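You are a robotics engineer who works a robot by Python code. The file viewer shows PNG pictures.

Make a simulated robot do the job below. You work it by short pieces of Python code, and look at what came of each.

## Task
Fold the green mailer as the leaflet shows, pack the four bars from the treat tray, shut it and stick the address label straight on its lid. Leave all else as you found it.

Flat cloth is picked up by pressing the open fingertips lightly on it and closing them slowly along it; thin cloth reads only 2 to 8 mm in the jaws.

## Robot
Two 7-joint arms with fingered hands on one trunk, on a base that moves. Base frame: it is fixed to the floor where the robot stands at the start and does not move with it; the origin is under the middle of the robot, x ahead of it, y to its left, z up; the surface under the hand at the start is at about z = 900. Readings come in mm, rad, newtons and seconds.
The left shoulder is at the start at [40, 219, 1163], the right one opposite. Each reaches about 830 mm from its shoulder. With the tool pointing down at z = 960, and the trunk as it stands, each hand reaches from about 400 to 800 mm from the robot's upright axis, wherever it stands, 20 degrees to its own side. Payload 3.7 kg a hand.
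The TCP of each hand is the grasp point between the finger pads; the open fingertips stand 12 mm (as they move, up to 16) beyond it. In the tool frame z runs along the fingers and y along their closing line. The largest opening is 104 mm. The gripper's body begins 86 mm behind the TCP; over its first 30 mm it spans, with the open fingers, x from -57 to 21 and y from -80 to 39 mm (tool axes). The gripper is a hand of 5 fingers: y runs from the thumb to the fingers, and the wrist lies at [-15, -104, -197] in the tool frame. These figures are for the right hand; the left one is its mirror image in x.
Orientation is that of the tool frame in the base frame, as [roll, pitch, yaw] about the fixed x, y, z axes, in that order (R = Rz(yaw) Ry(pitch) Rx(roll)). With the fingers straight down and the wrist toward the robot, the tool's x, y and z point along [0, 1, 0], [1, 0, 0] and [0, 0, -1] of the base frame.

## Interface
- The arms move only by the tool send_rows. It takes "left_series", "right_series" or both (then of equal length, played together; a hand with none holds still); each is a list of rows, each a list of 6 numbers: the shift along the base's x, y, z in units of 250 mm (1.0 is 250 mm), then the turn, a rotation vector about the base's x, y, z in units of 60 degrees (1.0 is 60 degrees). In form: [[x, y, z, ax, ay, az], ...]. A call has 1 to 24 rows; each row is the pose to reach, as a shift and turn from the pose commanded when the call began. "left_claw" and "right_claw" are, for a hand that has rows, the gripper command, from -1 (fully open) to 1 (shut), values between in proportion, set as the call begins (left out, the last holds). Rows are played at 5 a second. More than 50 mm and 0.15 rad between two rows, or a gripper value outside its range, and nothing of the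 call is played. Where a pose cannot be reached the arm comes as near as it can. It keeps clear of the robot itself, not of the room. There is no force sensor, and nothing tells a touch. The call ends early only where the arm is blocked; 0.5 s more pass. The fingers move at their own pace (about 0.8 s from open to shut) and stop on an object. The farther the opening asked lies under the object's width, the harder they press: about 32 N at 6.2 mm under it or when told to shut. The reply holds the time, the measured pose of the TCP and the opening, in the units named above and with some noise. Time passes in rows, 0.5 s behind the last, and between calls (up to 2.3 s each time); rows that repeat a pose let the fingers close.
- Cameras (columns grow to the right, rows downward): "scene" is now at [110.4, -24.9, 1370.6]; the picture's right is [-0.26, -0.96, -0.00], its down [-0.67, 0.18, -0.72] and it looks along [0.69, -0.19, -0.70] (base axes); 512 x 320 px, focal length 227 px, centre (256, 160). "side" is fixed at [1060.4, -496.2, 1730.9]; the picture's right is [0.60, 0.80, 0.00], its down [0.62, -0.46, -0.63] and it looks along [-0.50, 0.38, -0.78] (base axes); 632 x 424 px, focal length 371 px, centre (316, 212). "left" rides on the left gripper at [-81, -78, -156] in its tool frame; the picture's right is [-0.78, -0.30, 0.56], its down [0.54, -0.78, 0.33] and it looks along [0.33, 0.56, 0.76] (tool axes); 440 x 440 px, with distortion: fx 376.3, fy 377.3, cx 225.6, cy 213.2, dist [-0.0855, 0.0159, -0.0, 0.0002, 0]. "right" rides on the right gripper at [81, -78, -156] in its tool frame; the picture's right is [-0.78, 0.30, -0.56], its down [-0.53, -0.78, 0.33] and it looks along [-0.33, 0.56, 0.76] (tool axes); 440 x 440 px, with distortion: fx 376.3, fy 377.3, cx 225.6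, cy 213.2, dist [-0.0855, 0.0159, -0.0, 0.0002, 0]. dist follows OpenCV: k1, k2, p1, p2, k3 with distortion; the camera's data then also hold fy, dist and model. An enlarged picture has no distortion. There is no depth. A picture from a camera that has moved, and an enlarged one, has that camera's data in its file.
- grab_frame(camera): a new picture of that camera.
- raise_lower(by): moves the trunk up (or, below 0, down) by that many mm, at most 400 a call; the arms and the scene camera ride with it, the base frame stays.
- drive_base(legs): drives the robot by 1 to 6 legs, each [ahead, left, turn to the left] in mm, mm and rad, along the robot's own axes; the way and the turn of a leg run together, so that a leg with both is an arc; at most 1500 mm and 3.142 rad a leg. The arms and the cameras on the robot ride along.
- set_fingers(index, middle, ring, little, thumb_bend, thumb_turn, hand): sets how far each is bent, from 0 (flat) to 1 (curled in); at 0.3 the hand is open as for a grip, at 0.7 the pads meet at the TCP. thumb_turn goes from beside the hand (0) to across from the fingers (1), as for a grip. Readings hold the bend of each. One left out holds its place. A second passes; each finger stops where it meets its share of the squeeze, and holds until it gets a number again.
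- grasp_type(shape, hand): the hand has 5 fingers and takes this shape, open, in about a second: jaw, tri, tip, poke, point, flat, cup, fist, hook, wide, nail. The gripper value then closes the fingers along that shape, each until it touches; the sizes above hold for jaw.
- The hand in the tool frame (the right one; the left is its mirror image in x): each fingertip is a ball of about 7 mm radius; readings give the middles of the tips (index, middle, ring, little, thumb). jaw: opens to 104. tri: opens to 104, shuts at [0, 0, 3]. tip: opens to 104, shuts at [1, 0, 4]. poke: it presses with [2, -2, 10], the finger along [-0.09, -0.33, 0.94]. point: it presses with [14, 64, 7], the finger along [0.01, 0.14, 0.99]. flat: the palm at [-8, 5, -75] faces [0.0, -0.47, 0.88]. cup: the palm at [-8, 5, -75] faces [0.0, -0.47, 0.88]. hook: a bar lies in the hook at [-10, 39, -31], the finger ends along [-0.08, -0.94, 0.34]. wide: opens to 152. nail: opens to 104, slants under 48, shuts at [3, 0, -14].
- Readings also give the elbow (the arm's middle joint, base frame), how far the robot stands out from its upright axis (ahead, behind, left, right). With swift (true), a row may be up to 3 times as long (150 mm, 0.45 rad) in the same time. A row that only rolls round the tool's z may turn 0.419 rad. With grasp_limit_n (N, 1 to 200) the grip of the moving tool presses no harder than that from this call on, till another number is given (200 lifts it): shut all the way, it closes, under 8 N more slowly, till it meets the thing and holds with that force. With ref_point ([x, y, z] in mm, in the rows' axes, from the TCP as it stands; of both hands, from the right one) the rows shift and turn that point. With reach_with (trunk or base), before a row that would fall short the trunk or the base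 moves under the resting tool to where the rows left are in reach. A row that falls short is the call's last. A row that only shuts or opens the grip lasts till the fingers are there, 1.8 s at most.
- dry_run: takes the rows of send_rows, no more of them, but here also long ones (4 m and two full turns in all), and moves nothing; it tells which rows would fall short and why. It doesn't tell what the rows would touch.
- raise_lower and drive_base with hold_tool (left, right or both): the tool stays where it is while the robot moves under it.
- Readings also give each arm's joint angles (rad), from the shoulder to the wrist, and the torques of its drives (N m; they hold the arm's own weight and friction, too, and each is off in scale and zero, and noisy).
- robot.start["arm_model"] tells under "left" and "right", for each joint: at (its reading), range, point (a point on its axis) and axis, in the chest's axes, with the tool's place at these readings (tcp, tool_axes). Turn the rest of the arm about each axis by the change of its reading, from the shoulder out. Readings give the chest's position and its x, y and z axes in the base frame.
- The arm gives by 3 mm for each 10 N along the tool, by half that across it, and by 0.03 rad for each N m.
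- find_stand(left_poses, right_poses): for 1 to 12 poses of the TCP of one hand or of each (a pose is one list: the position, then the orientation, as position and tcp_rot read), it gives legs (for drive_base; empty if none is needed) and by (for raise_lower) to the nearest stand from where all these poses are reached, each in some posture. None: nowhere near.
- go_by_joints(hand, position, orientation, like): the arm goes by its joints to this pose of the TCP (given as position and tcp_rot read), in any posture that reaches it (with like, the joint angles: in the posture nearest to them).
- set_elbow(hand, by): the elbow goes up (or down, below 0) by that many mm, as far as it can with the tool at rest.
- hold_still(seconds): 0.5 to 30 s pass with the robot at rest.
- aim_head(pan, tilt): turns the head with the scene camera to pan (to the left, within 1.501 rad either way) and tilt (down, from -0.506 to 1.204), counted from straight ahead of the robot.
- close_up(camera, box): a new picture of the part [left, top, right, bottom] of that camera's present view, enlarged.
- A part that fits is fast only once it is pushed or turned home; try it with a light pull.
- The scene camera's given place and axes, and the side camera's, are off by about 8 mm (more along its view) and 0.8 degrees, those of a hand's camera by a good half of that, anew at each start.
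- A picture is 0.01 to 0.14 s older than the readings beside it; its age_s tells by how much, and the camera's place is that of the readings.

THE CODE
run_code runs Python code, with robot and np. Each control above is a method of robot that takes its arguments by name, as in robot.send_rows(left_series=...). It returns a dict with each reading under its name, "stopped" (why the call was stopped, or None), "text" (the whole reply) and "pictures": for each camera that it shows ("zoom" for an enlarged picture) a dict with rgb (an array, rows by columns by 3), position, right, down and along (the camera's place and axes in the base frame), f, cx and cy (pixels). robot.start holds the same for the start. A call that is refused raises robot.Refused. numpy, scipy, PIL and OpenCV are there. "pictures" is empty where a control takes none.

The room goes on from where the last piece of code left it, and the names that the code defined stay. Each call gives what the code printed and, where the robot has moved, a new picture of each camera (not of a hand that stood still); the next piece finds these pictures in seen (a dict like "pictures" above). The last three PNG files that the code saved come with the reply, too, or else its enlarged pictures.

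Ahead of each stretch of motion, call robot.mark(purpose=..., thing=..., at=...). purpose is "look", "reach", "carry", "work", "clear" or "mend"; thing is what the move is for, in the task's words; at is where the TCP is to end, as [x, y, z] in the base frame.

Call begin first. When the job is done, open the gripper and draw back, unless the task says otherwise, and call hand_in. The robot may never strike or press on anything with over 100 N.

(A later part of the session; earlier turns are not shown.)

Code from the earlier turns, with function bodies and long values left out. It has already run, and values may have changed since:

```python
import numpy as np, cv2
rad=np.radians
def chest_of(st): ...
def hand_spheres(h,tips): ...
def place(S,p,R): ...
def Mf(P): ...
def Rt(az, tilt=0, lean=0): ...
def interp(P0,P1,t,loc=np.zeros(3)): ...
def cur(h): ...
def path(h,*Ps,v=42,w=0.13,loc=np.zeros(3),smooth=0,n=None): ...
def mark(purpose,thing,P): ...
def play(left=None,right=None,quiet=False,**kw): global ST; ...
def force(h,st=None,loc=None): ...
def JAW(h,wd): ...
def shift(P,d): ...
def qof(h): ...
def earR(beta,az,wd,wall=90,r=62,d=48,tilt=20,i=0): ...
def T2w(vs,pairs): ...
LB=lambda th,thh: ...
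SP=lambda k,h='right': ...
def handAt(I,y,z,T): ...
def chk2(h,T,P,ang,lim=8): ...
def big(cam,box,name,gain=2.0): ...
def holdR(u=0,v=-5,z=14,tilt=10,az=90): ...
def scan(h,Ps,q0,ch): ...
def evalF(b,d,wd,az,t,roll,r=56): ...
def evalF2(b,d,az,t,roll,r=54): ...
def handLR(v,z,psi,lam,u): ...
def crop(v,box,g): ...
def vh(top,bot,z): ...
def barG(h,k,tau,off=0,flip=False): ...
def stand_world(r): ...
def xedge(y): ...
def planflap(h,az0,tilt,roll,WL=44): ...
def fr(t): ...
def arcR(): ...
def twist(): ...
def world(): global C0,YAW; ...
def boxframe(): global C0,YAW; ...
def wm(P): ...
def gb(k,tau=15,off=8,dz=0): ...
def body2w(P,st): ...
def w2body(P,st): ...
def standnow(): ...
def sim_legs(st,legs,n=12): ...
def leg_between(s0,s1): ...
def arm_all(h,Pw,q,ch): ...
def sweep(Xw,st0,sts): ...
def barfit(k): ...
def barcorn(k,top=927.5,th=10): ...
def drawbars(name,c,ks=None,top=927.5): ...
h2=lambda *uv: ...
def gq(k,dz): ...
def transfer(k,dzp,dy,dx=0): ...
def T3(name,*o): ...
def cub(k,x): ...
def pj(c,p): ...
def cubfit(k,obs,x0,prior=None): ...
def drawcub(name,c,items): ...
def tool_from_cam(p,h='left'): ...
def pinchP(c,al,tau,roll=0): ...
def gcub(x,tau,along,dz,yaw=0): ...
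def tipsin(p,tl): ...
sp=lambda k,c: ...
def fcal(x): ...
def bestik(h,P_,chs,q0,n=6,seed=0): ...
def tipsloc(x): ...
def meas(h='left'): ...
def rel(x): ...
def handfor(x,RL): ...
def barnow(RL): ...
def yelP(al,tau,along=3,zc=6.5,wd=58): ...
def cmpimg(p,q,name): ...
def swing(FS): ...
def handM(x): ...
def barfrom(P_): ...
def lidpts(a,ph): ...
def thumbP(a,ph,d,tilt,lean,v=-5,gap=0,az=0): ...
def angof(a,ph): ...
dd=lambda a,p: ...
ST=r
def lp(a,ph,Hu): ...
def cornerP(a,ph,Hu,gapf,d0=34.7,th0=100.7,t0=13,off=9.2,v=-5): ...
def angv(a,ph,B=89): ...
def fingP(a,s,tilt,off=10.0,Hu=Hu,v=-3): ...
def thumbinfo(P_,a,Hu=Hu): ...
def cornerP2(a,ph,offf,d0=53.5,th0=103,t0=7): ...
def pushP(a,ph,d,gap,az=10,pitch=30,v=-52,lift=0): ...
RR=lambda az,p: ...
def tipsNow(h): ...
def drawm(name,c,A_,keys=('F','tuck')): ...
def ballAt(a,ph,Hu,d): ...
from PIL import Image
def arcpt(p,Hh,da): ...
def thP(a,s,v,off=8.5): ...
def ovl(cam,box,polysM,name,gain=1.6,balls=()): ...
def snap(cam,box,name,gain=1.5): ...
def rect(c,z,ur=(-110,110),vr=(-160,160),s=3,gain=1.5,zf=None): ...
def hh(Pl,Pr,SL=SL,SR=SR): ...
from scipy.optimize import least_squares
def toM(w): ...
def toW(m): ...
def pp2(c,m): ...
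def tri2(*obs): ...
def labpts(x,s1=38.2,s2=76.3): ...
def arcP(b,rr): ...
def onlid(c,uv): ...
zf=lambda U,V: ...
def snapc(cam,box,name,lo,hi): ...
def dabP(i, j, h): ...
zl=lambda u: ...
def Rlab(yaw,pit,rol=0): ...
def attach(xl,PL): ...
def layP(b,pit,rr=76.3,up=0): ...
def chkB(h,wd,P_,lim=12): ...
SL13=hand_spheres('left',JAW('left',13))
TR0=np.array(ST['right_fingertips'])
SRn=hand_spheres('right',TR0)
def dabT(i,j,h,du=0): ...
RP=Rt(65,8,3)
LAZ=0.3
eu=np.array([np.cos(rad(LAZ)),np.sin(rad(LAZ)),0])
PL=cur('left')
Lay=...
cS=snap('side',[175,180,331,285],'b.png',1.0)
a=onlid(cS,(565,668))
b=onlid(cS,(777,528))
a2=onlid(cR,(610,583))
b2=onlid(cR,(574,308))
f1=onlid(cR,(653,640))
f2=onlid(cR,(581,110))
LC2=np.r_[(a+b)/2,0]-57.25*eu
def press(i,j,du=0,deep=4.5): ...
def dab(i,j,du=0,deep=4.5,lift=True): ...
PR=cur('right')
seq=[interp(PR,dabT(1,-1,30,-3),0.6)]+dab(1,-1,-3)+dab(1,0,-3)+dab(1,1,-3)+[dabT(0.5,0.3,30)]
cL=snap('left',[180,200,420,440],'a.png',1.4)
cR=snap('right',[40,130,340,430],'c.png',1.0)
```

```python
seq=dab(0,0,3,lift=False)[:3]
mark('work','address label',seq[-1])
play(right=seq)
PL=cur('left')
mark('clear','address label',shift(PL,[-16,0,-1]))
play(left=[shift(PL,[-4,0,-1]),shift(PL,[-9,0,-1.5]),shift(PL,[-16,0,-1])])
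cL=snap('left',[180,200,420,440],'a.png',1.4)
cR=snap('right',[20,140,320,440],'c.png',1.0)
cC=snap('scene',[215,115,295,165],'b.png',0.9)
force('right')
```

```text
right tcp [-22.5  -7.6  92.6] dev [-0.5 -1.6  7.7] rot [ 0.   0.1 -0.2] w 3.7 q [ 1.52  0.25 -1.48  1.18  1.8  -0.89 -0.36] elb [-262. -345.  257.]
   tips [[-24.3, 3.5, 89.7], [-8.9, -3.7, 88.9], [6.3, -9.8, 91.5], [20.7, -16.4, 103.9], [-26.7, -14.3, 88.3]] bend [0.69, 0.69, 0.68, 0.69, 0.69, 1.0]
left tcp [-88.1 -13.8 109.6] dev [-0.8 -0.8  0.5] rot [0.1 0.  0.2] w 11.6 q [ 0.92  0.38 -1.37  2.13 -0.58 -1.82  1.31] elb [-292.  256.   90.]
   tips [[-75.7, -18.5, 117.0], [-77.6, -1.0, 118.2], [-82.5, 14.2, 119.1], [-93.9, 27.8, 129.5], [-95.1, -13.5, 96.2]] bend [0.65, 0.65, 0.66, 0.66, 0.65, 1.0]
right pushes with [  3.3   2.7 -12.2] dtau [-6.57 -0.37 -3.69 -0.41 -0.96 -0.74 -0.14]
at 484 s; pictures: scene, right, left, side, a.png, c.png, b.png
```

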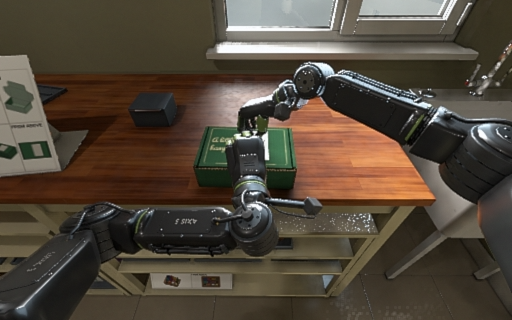

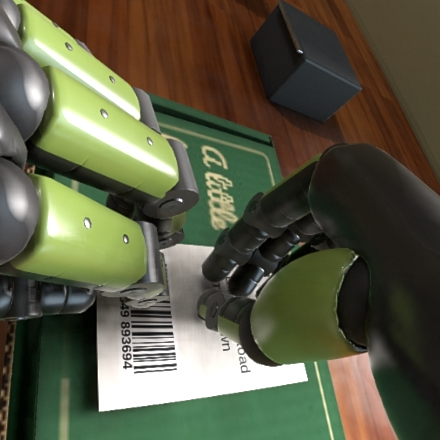

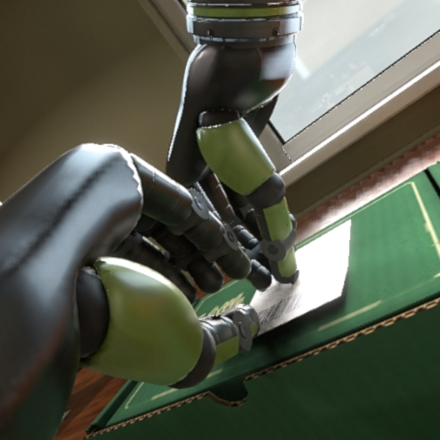

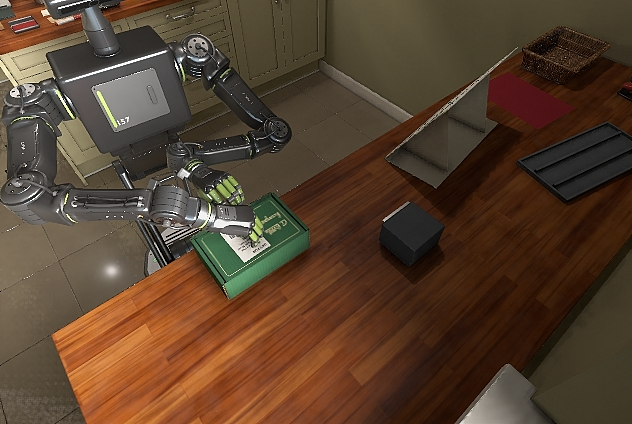

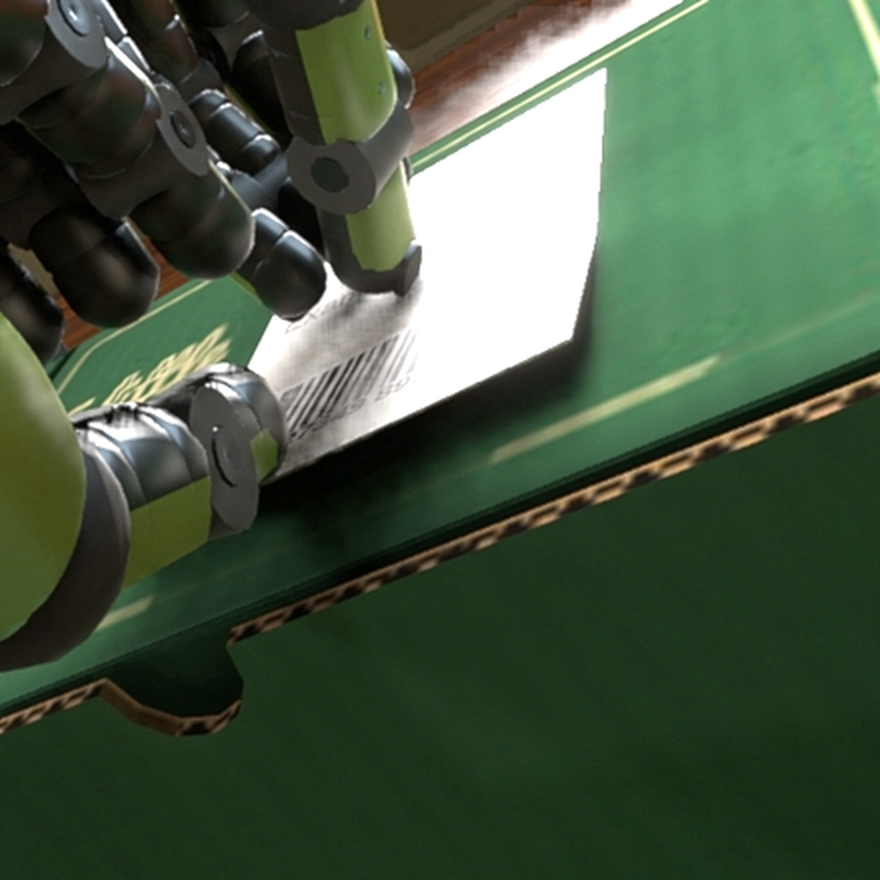

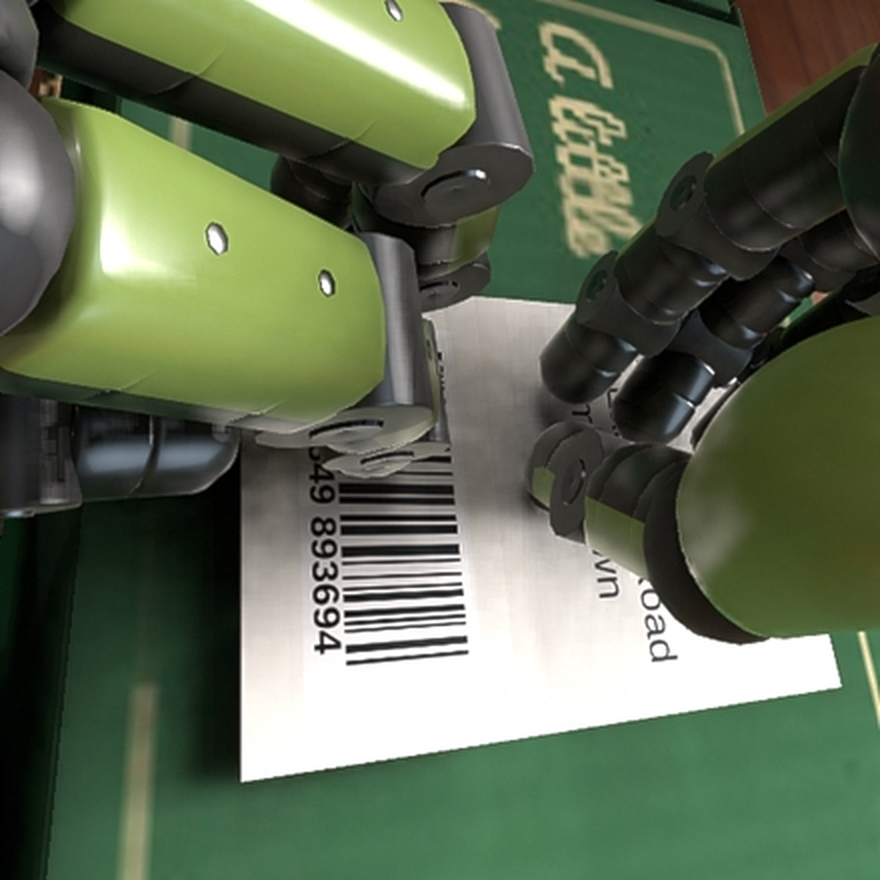

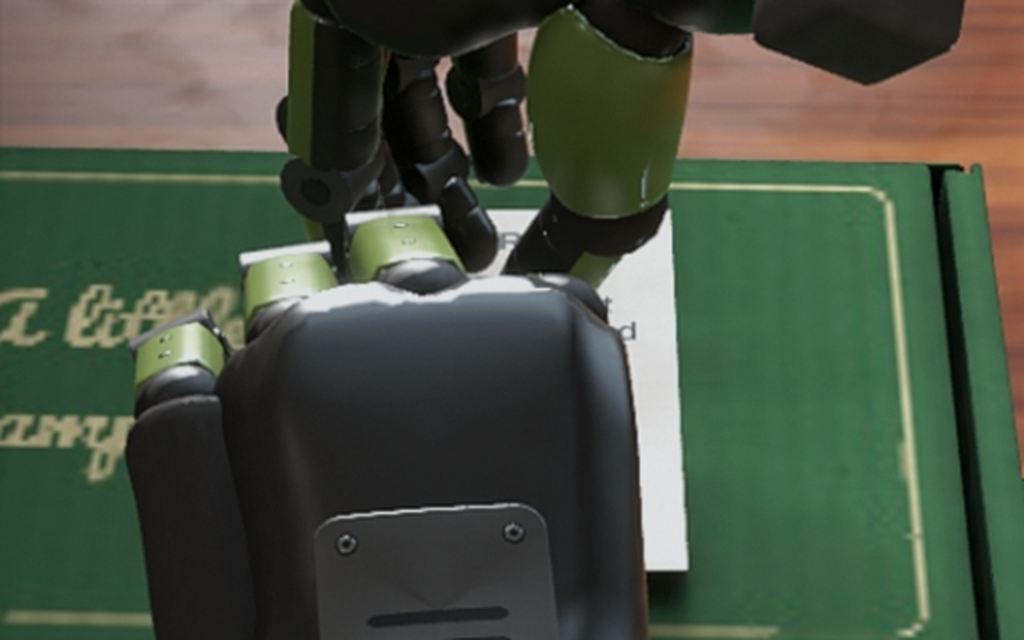

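```python
PL=cur('left')
Lend=(np.array([-70,215,185.]),RR(0,45))
Lo=path('left',shift(PL,[-10,8,16]),shift(PL,[-12,70,50]),Lend,v=36,smooth=0)
seq=[dabT(0,0,20,3)]+dab(0,-1)+dab(-1,-1,-2)+dab(-1,0,-2)
Lo=Lo+[Lend]*(len(seq)-len(Lo))
print(len(seq),scan('left',Lo,qof('left'),chest_of(ST))[0],scan('right',seq,qof('right'),chest_of(ST))[0])
SL80=hand_spheres('left',JAW('left',80))
for a,b in list(zip(Lo,seq))[:9]: print(a[0].round(0),b[0].round(0),hh(a,b,SL13,SRn),hh(a,b,SL80,SRn),chkB('left',80,a))
print(leaf_clear('left',Lo[:8]), disp_clear(place(SL80[0],*Lend)))
```

```text
16 0.08(j4@5) 0.64(j2@0)
[-98.   5. 131.] [-22.  -6. 100.] 42 idxT-th 24 idxT-palm ['F:thT 4']
[-99.  33. 146.] [-25. -31. 101.] 57 idxT-idx 41 idxT-idx []
[-99.  61. 160.] [-25. -31.  89.] 74 idxT-idx 67 idxT-idx []
[-93.  92. 165.] [-25. -31.  85.] 96 idxT-idx 93 idxT-idx []
[-87. 123. 170.] [-25. -31.  85.] 121 idxT-idx 121 idxT-idx []
[-81. 153. 175.] [-25. -31. 100.] 147 idx-idx 146 idxT-idx []
[-76. 184. 180.] [-65. -32. 100.] 163 cam-cam 163 cam-cam []
[-70. 215. 185.] [-65. -32.  88.] 194 cam-cam 194 cam-cam []
[-70. 215. 185.] [-65. -32.  83.] 194 cam-cam 194 cam-cam []
[303, 297, 293, 288, 292, 307, 295, 264] 210.0
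at 484 s; pictures: none, as the robot has not moved
```

```python
mark('work','address label',seq[-1])
play(left=Lo,right=seq,left_claw=-1)
cR=snap('right',[40,110,370,440],'c.png',1.0)
cC=snap('scene',[192,115,304,185],'b.png',0.9)
```

```text
left tcp [-69.4 215.6 184.5] dev [ 0.6  0.6 -0.5] rot [-0.1  0.2  0.1] w 96.8 q [ 0.74  1.3  -0.72  2.39  0.15 -1.1   1.3 ] elb [-443.  471.  205.]
   tips [[-26.5, 210.0, 223.0], [-24.1, 226.4, 223.0], [-28.1, 243.1, 226.3], [-42.8, 259.0, 238.7], [-110.9, 215.2, 141.4]] bend [0.31, 0.3, 0.31, 0.31, 0.35, 0.97]
right tcp [-64.1  -6.6  99.8] dev [ 1.1 -0.4  0.9] rot [-0.1  0.2 -0.1] w 2.7 q [ 1.56  0.35 -1.51  1.43  1.72 -0.86 -0.16] elb [-271. -375.  267.]
   tips [[-65.9, 4.5, 96.9], [-50.5, -2.6, 96.1], [-35.3, -8.7, 98.6], [-20.8, -15.3, 111.0], [-67.7, -15.0, 95.5]] bend [0.69, 0.69, 0.68, 0.69, 0.69, 1.0]
at 489 s; pictures: scene, right, left, side, c.png, b.png
```

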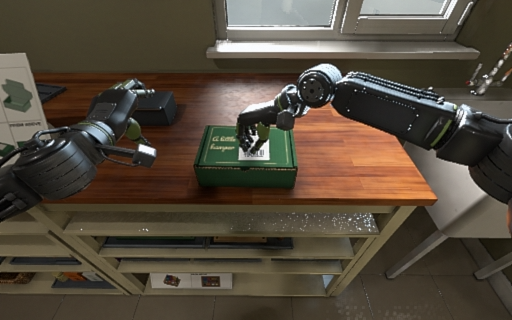

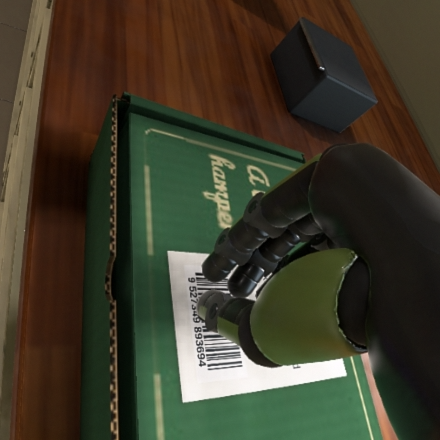

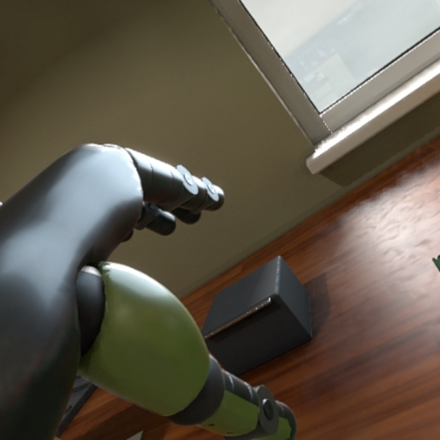

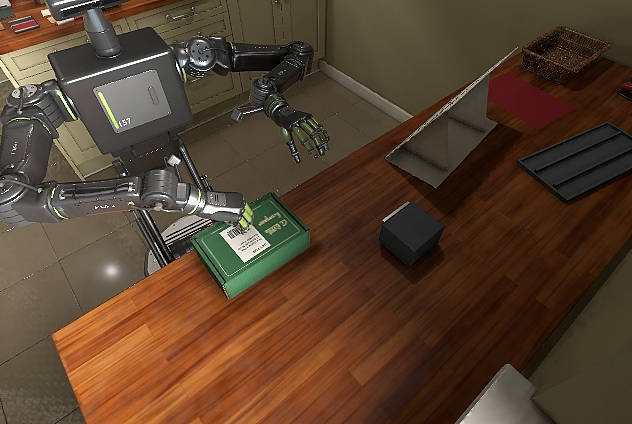

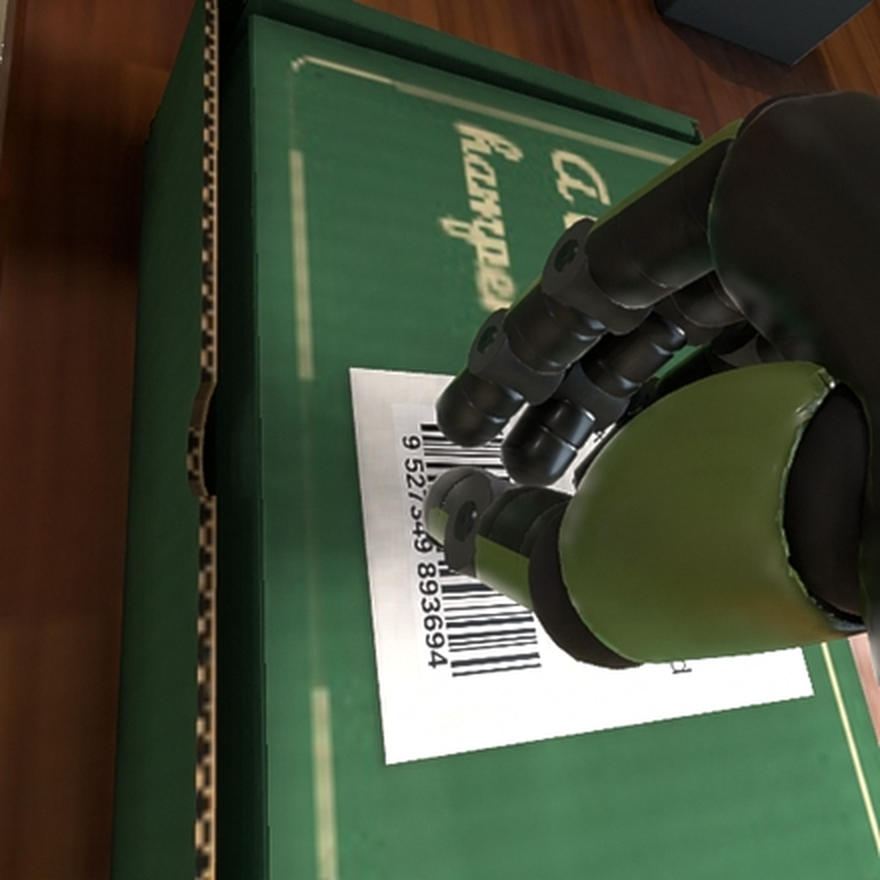

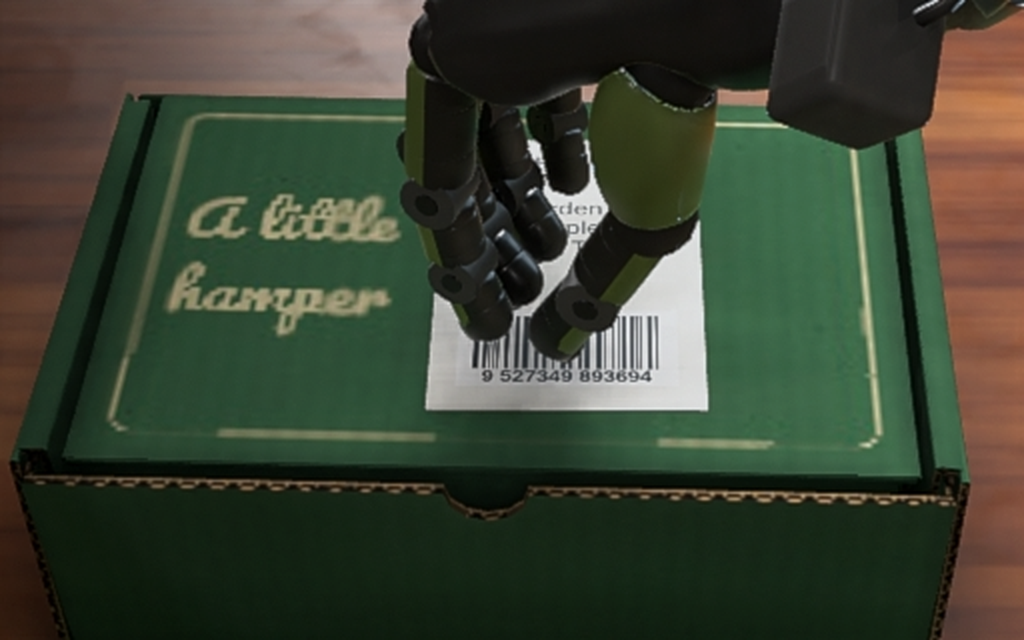

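```python
seq=dab(-1,1,-2)+dab(0,1)
seq+=[dabT(0,0.6,45),dabT(0,-0.8,65),dabT(0,-2.4,78),dabT(0,-4,85)]
print(scan('right',seq,qof('right'),chest_of(ST))[0])
mark('work','address label',seq[-1])
play(right=seq)
cR=snap('right',[0,0,330,330],'c.png',1.0)
cC=snap('scene',[188,115,304,195],'b.png',1.0)
cS=snap('side',[175,185,331,305],'a.png',1.0)
```

```text
0.59(j2@9)
right tcp [ -23.7 -108.1  165.8] dev [ 0.8 -0.4  0.5] rot [ 0.   0.2 -0.2] w 2.7 q [ 1.62  0.47 -1.38  1.25  1.92 -1.09 -0.45] elb [-287. -410.  282.]
   tips [[-25.5, -96.9, 162.9], [-10.0, -104.1, 162.1], [5.2, -110.2, 164.6], [19.6, -116.8, 177.0], [-27.2, -116.4, 161.5]] bend [0.69, 0.69, 0.68, 0.69, 0.69, 1.0]
at 493 s; pictures: scene, right, side, c.png, b.png, a.png
```

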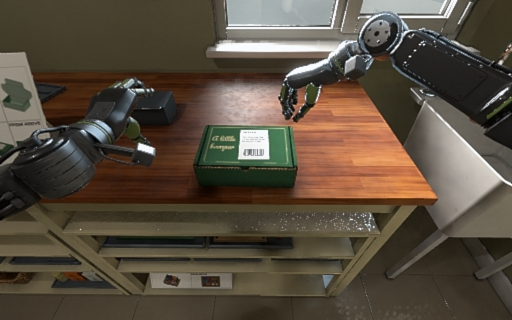

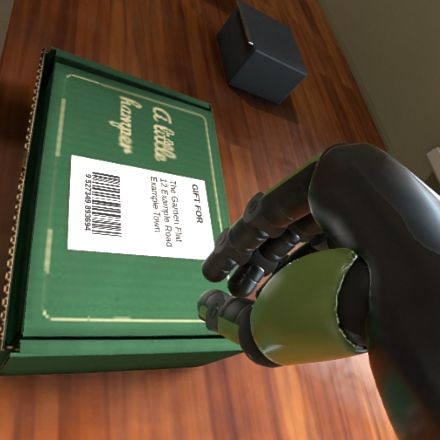

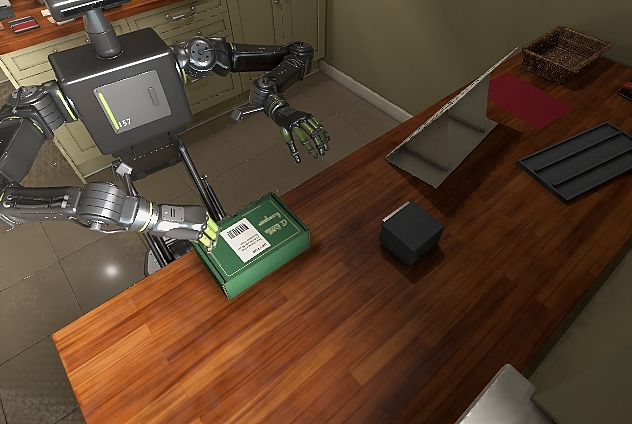

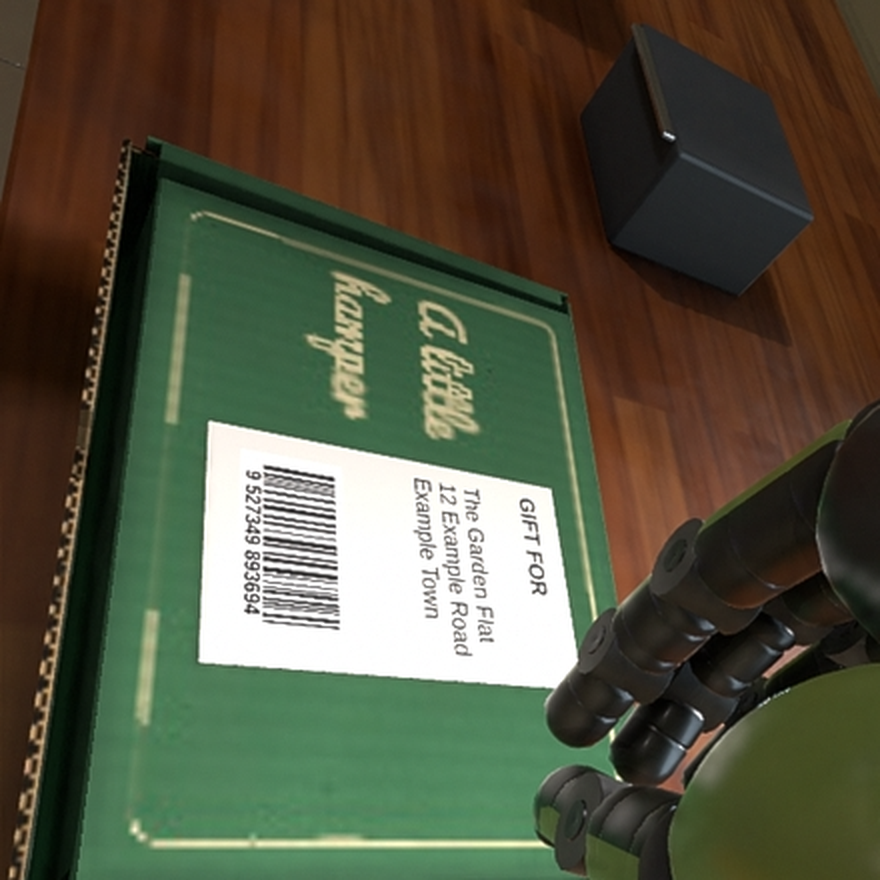

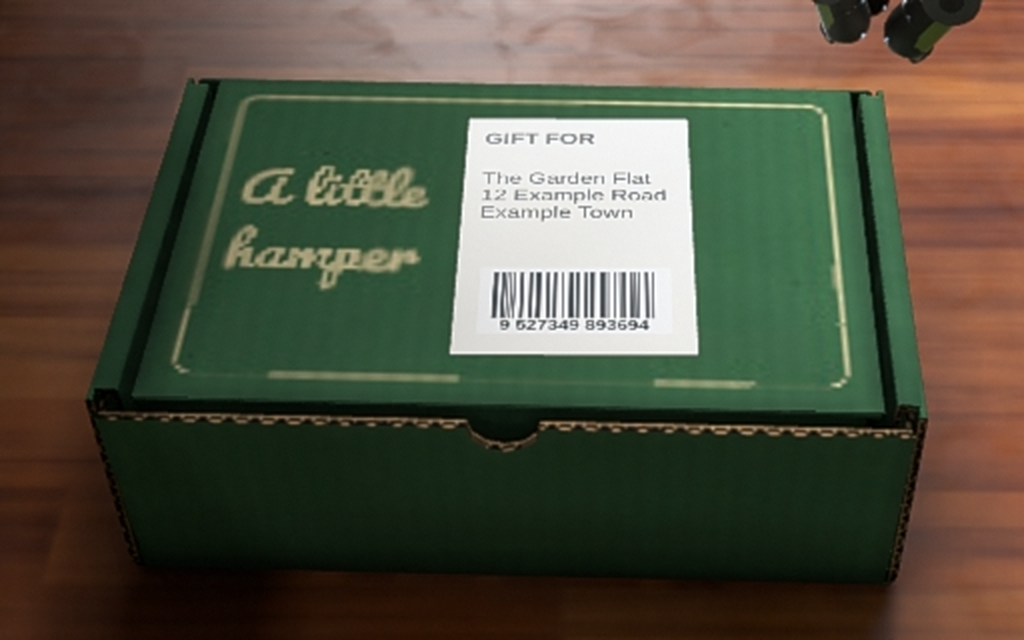

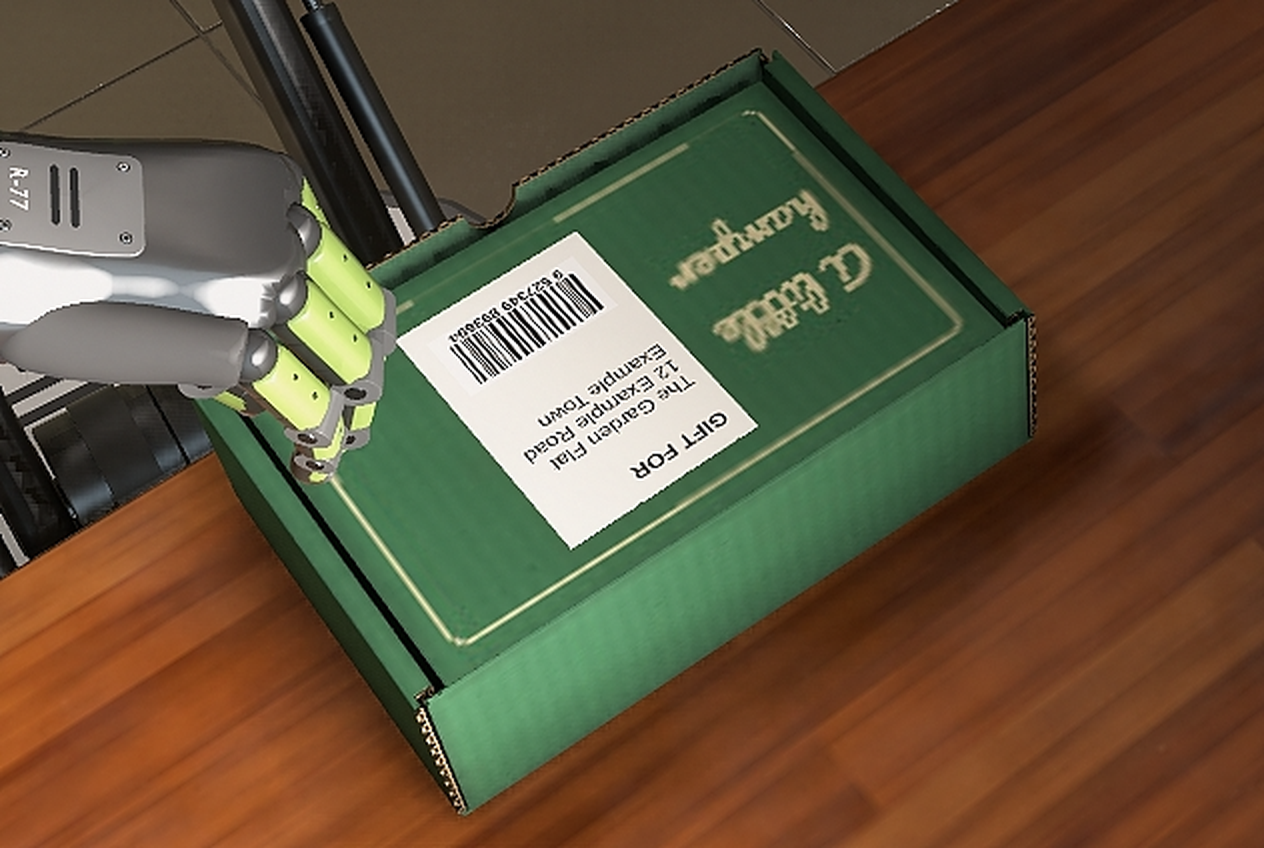

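```python
T={}
for nm,o in [('labFL',((cS,(759,427)),(cC,(469,118)))),('labFR',((cS,(571,549)),(cC,(688,120)))),('labNL',((cS,(576,232)),(cC,(450,354)))),('labNR',((cS,(397,341)),(cC,(699,354)))),
             ('frBR',((cS,(459,646)),(cC,(827,104)))),('frBL',((cS,(965,328)),(cC,(243,95)))),('frFL',((cS,(751,109)),(cC,(172,372)))),
             ('lidFL',((cS,(758,82)),(cC,(133,397)))),('wallTopL',((cS,(760,49)),(cC,(100,415)))),('backBotR',((cS,(466,814)),(cS,(466,814))))][:-1]:
    T[nm],e=tri2(*o); print(nm,T[nm],e)
an=lambda a,b: np.degrees(np.arctan2(a[0]-b[0],b[1]-a[1]))
print('label far',an(T['labFR'],T['labFL']),'near',an(T['labNR'],T['labNL']),'lid',an(T['frBR'],T['frBL']))
def onz(c,uv,z): return least_squares(lambda x:pp2(c,[x[0],x[1],z])-np.array(uv),[0,0.]).x.round(1)
print('front bottom L,R',onz(cC,(137,565),0),onz(cC,(893,582),0),'top',onz(cC,(100,415),79),onz(cC,(916,436),79),'back bottom',onz(cS,(466,814),0),onz(cS,(1028,438),0))
s0=robot.start['pictures']['side']['rgb']; s1=robot.grab_frame(camera='side')['pictures']['side']['rgb']
Image.fromarray(np.clip(np.vstack([s0,s1]).astype(float)*1.3,0,255).astype('uint8')).resize((1138,1526),Image.LANCZOS).save('a.png')
c5=snapc('right',[55,140,225,280],'b.png',200,255)
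c6=snap('right',[0,30,110,140],'c.png',2.0)
```

```text
labFL [29.  25.  78.2] [ 1.5 -1.1  1.8  0.5]
labFR [ 30.6 -51.8  78.3] [ 0.5 -0.3  0.6  0.1]
labNL [-86.1  21.6  74.8] [ 1.1 -0.8  1.1  0.3]
labNR [-83.3 -54.8  75. ] [-0.6  0.3 -0.6 -0.1]
frBR [  40.1 -100.2   79.7] [-1.4  0.7 -1.7 -0.3]
frBL [ 39.4 106.4  78.1] [ 2.6 -2.3  3.3  1.1]
frFL [-96.3 105.9  74.1] [ 1.8 -1.6  1.8  0.6]
lidFL [-106.6  115.9   73.4] [ 1.6 -1.5  1.6  0.5]
wallTopL [-117.3  123.5   76.7] [-0.4  0.4 -0.4 -0.1]
label far 1.1934894239820362 near 2.0989059332035436 lid 0.194128229362037
front bottom L,R [-112.7  127. ] [-110.9 -121.1] top [-119.5  122.4] [-119.4 -118. ] back bottom [  50.2 -119.8] [ 48.5 124.8]
[ 72.98 188.96 210.81 219.69]
at 497 s; pictures: a.png, b.png, c.png
```

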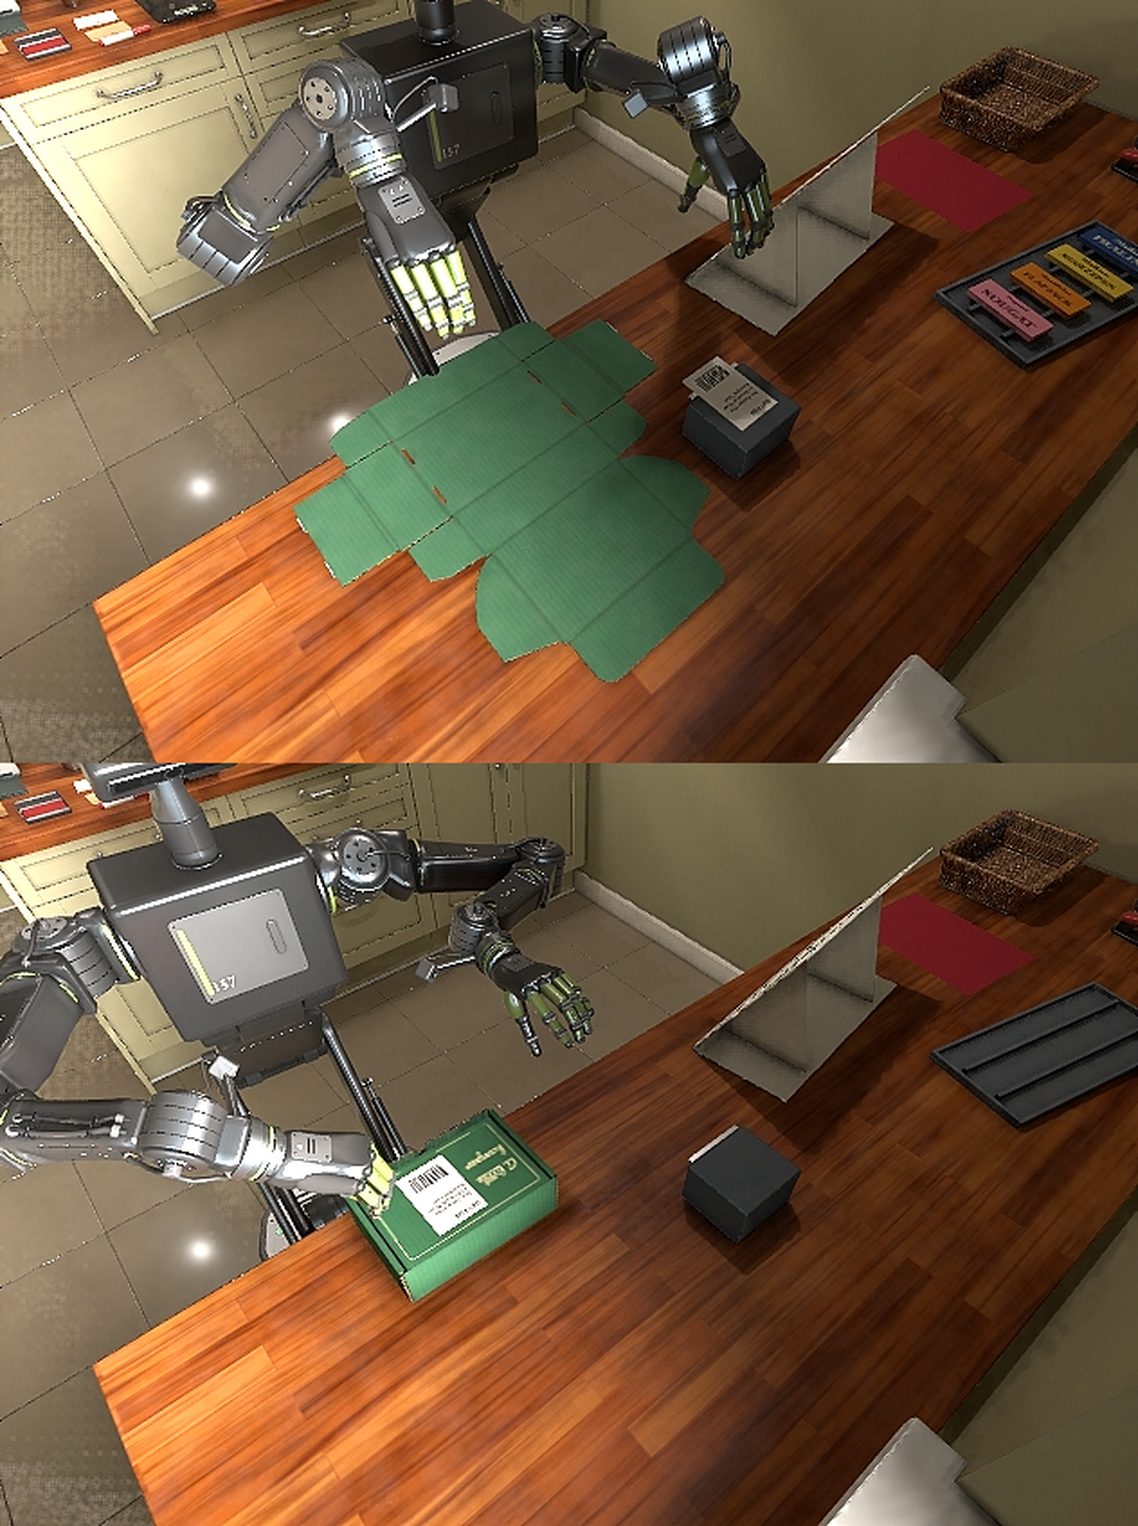

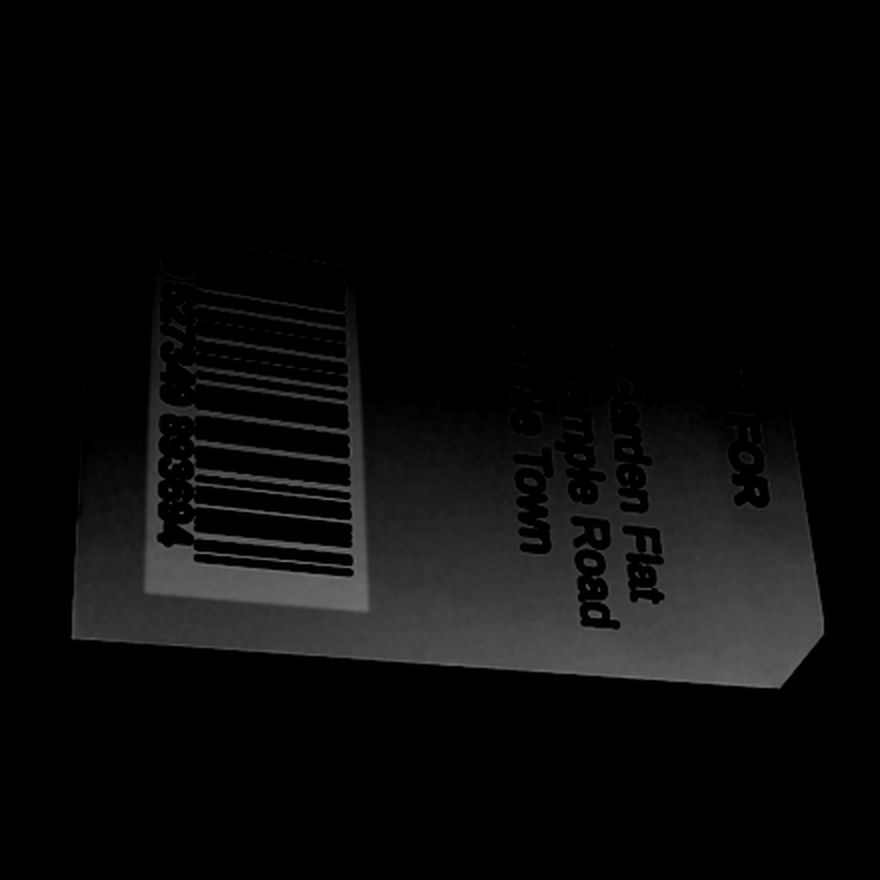

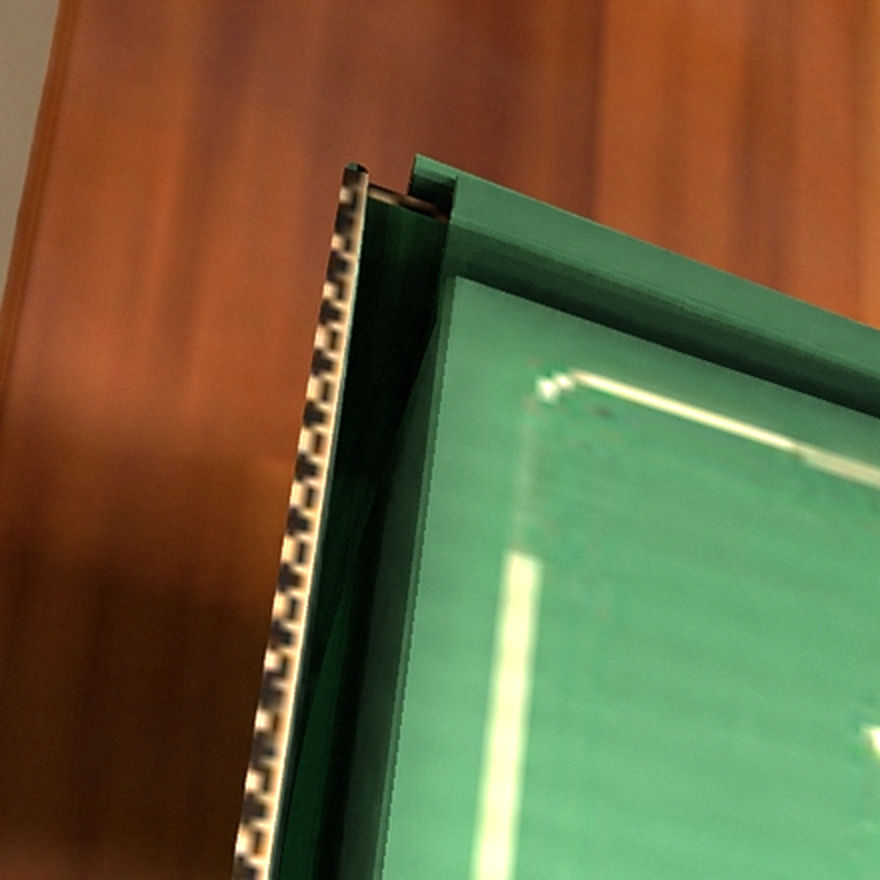

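```python
PR=cur('right')
Pe=(np.array([-85,-235,215.]),Rt(45,18,0))
Rs=path('right',Pe,v=36)
print(len(Rs),scan('right',Rs,qof('right'),chest_of(ST))[0])
mark('clear','green mailer',Pe)
play(right=Rs,right_claw=-1)
cC=snap('scene',[188,115,304,195],'b.png',1.1)
cS=snap('side',[175,185,331,305],'a.png',1.1)
```

```text
5 0.70(j4@4)
right tcp [ -81.4 -236.7  215.4] dev [ 3.6 -1.7  0.4] rot [-0.2 -0.1 -0. ] w 103.0 q [ 1.67  1.02 -1.35  1.81  1.74 -0.89 -0.05] elb [-408. -535.  289.]
   tips [[-46.4, -193.4, 230.8], [-33.1, -203.4, 230.2], [-21.8, -216.1, 233.9], [-17.1, -234.0, 251.1], [-120.9, -276.2, 195.3]] bend [0.31, 0.3, 0.3, 0.3, 0.3, 0.97]
at 499 s; pictures: scene, right, side, b.png, a.png
```

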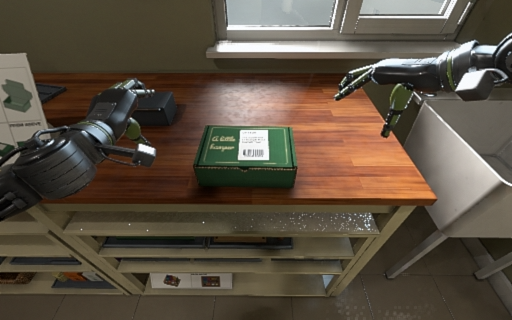

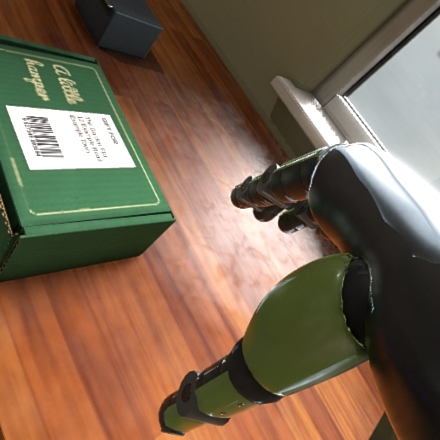

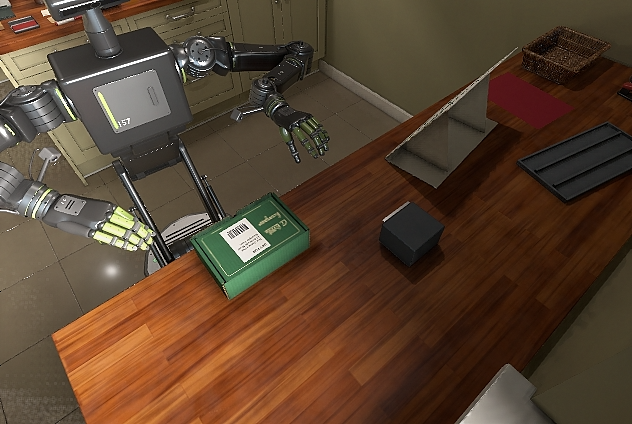

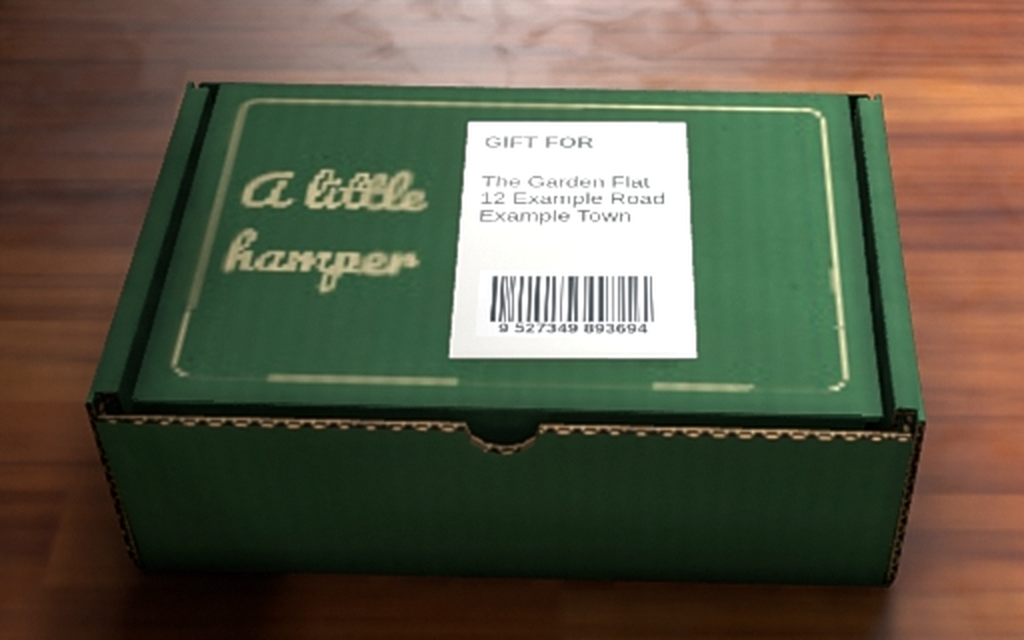

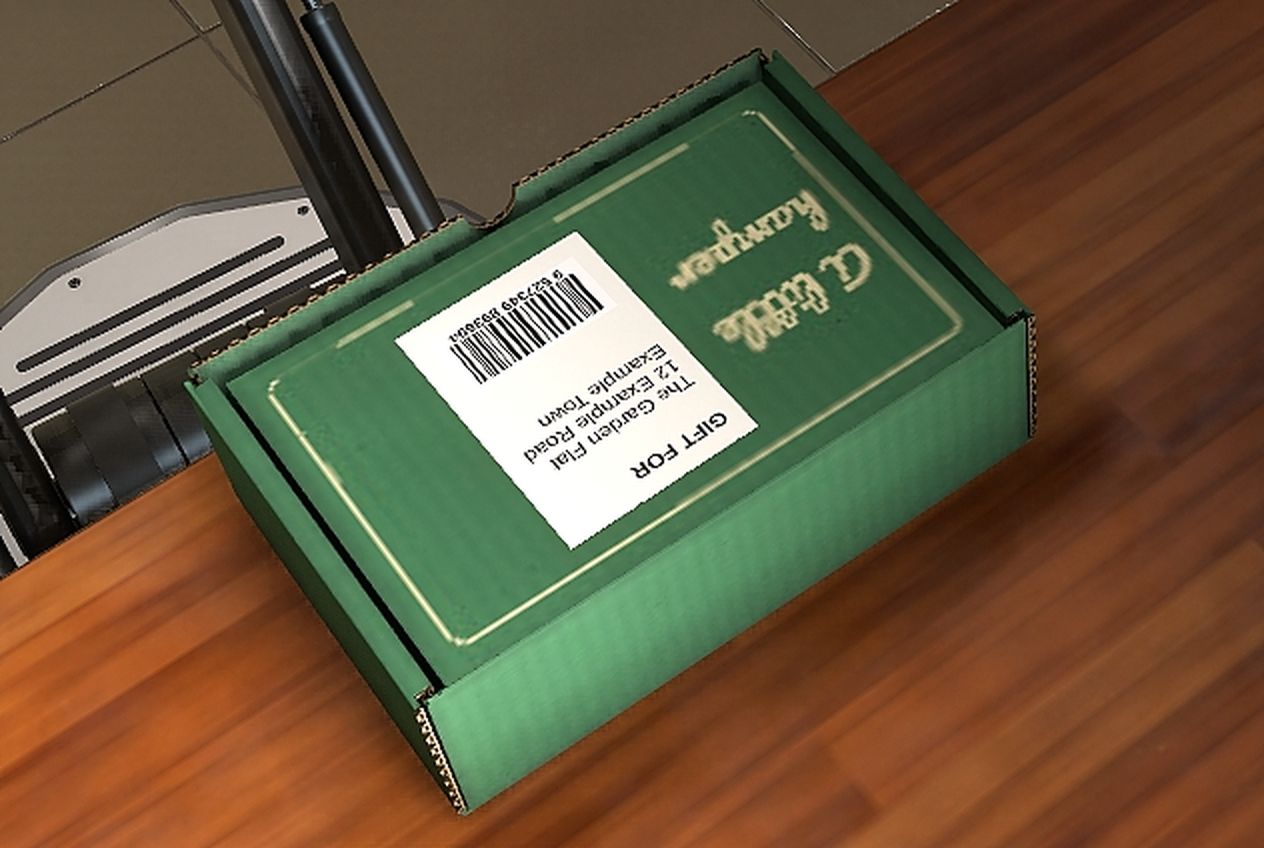

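Request:
hand_in()

```text
Handed in.
```

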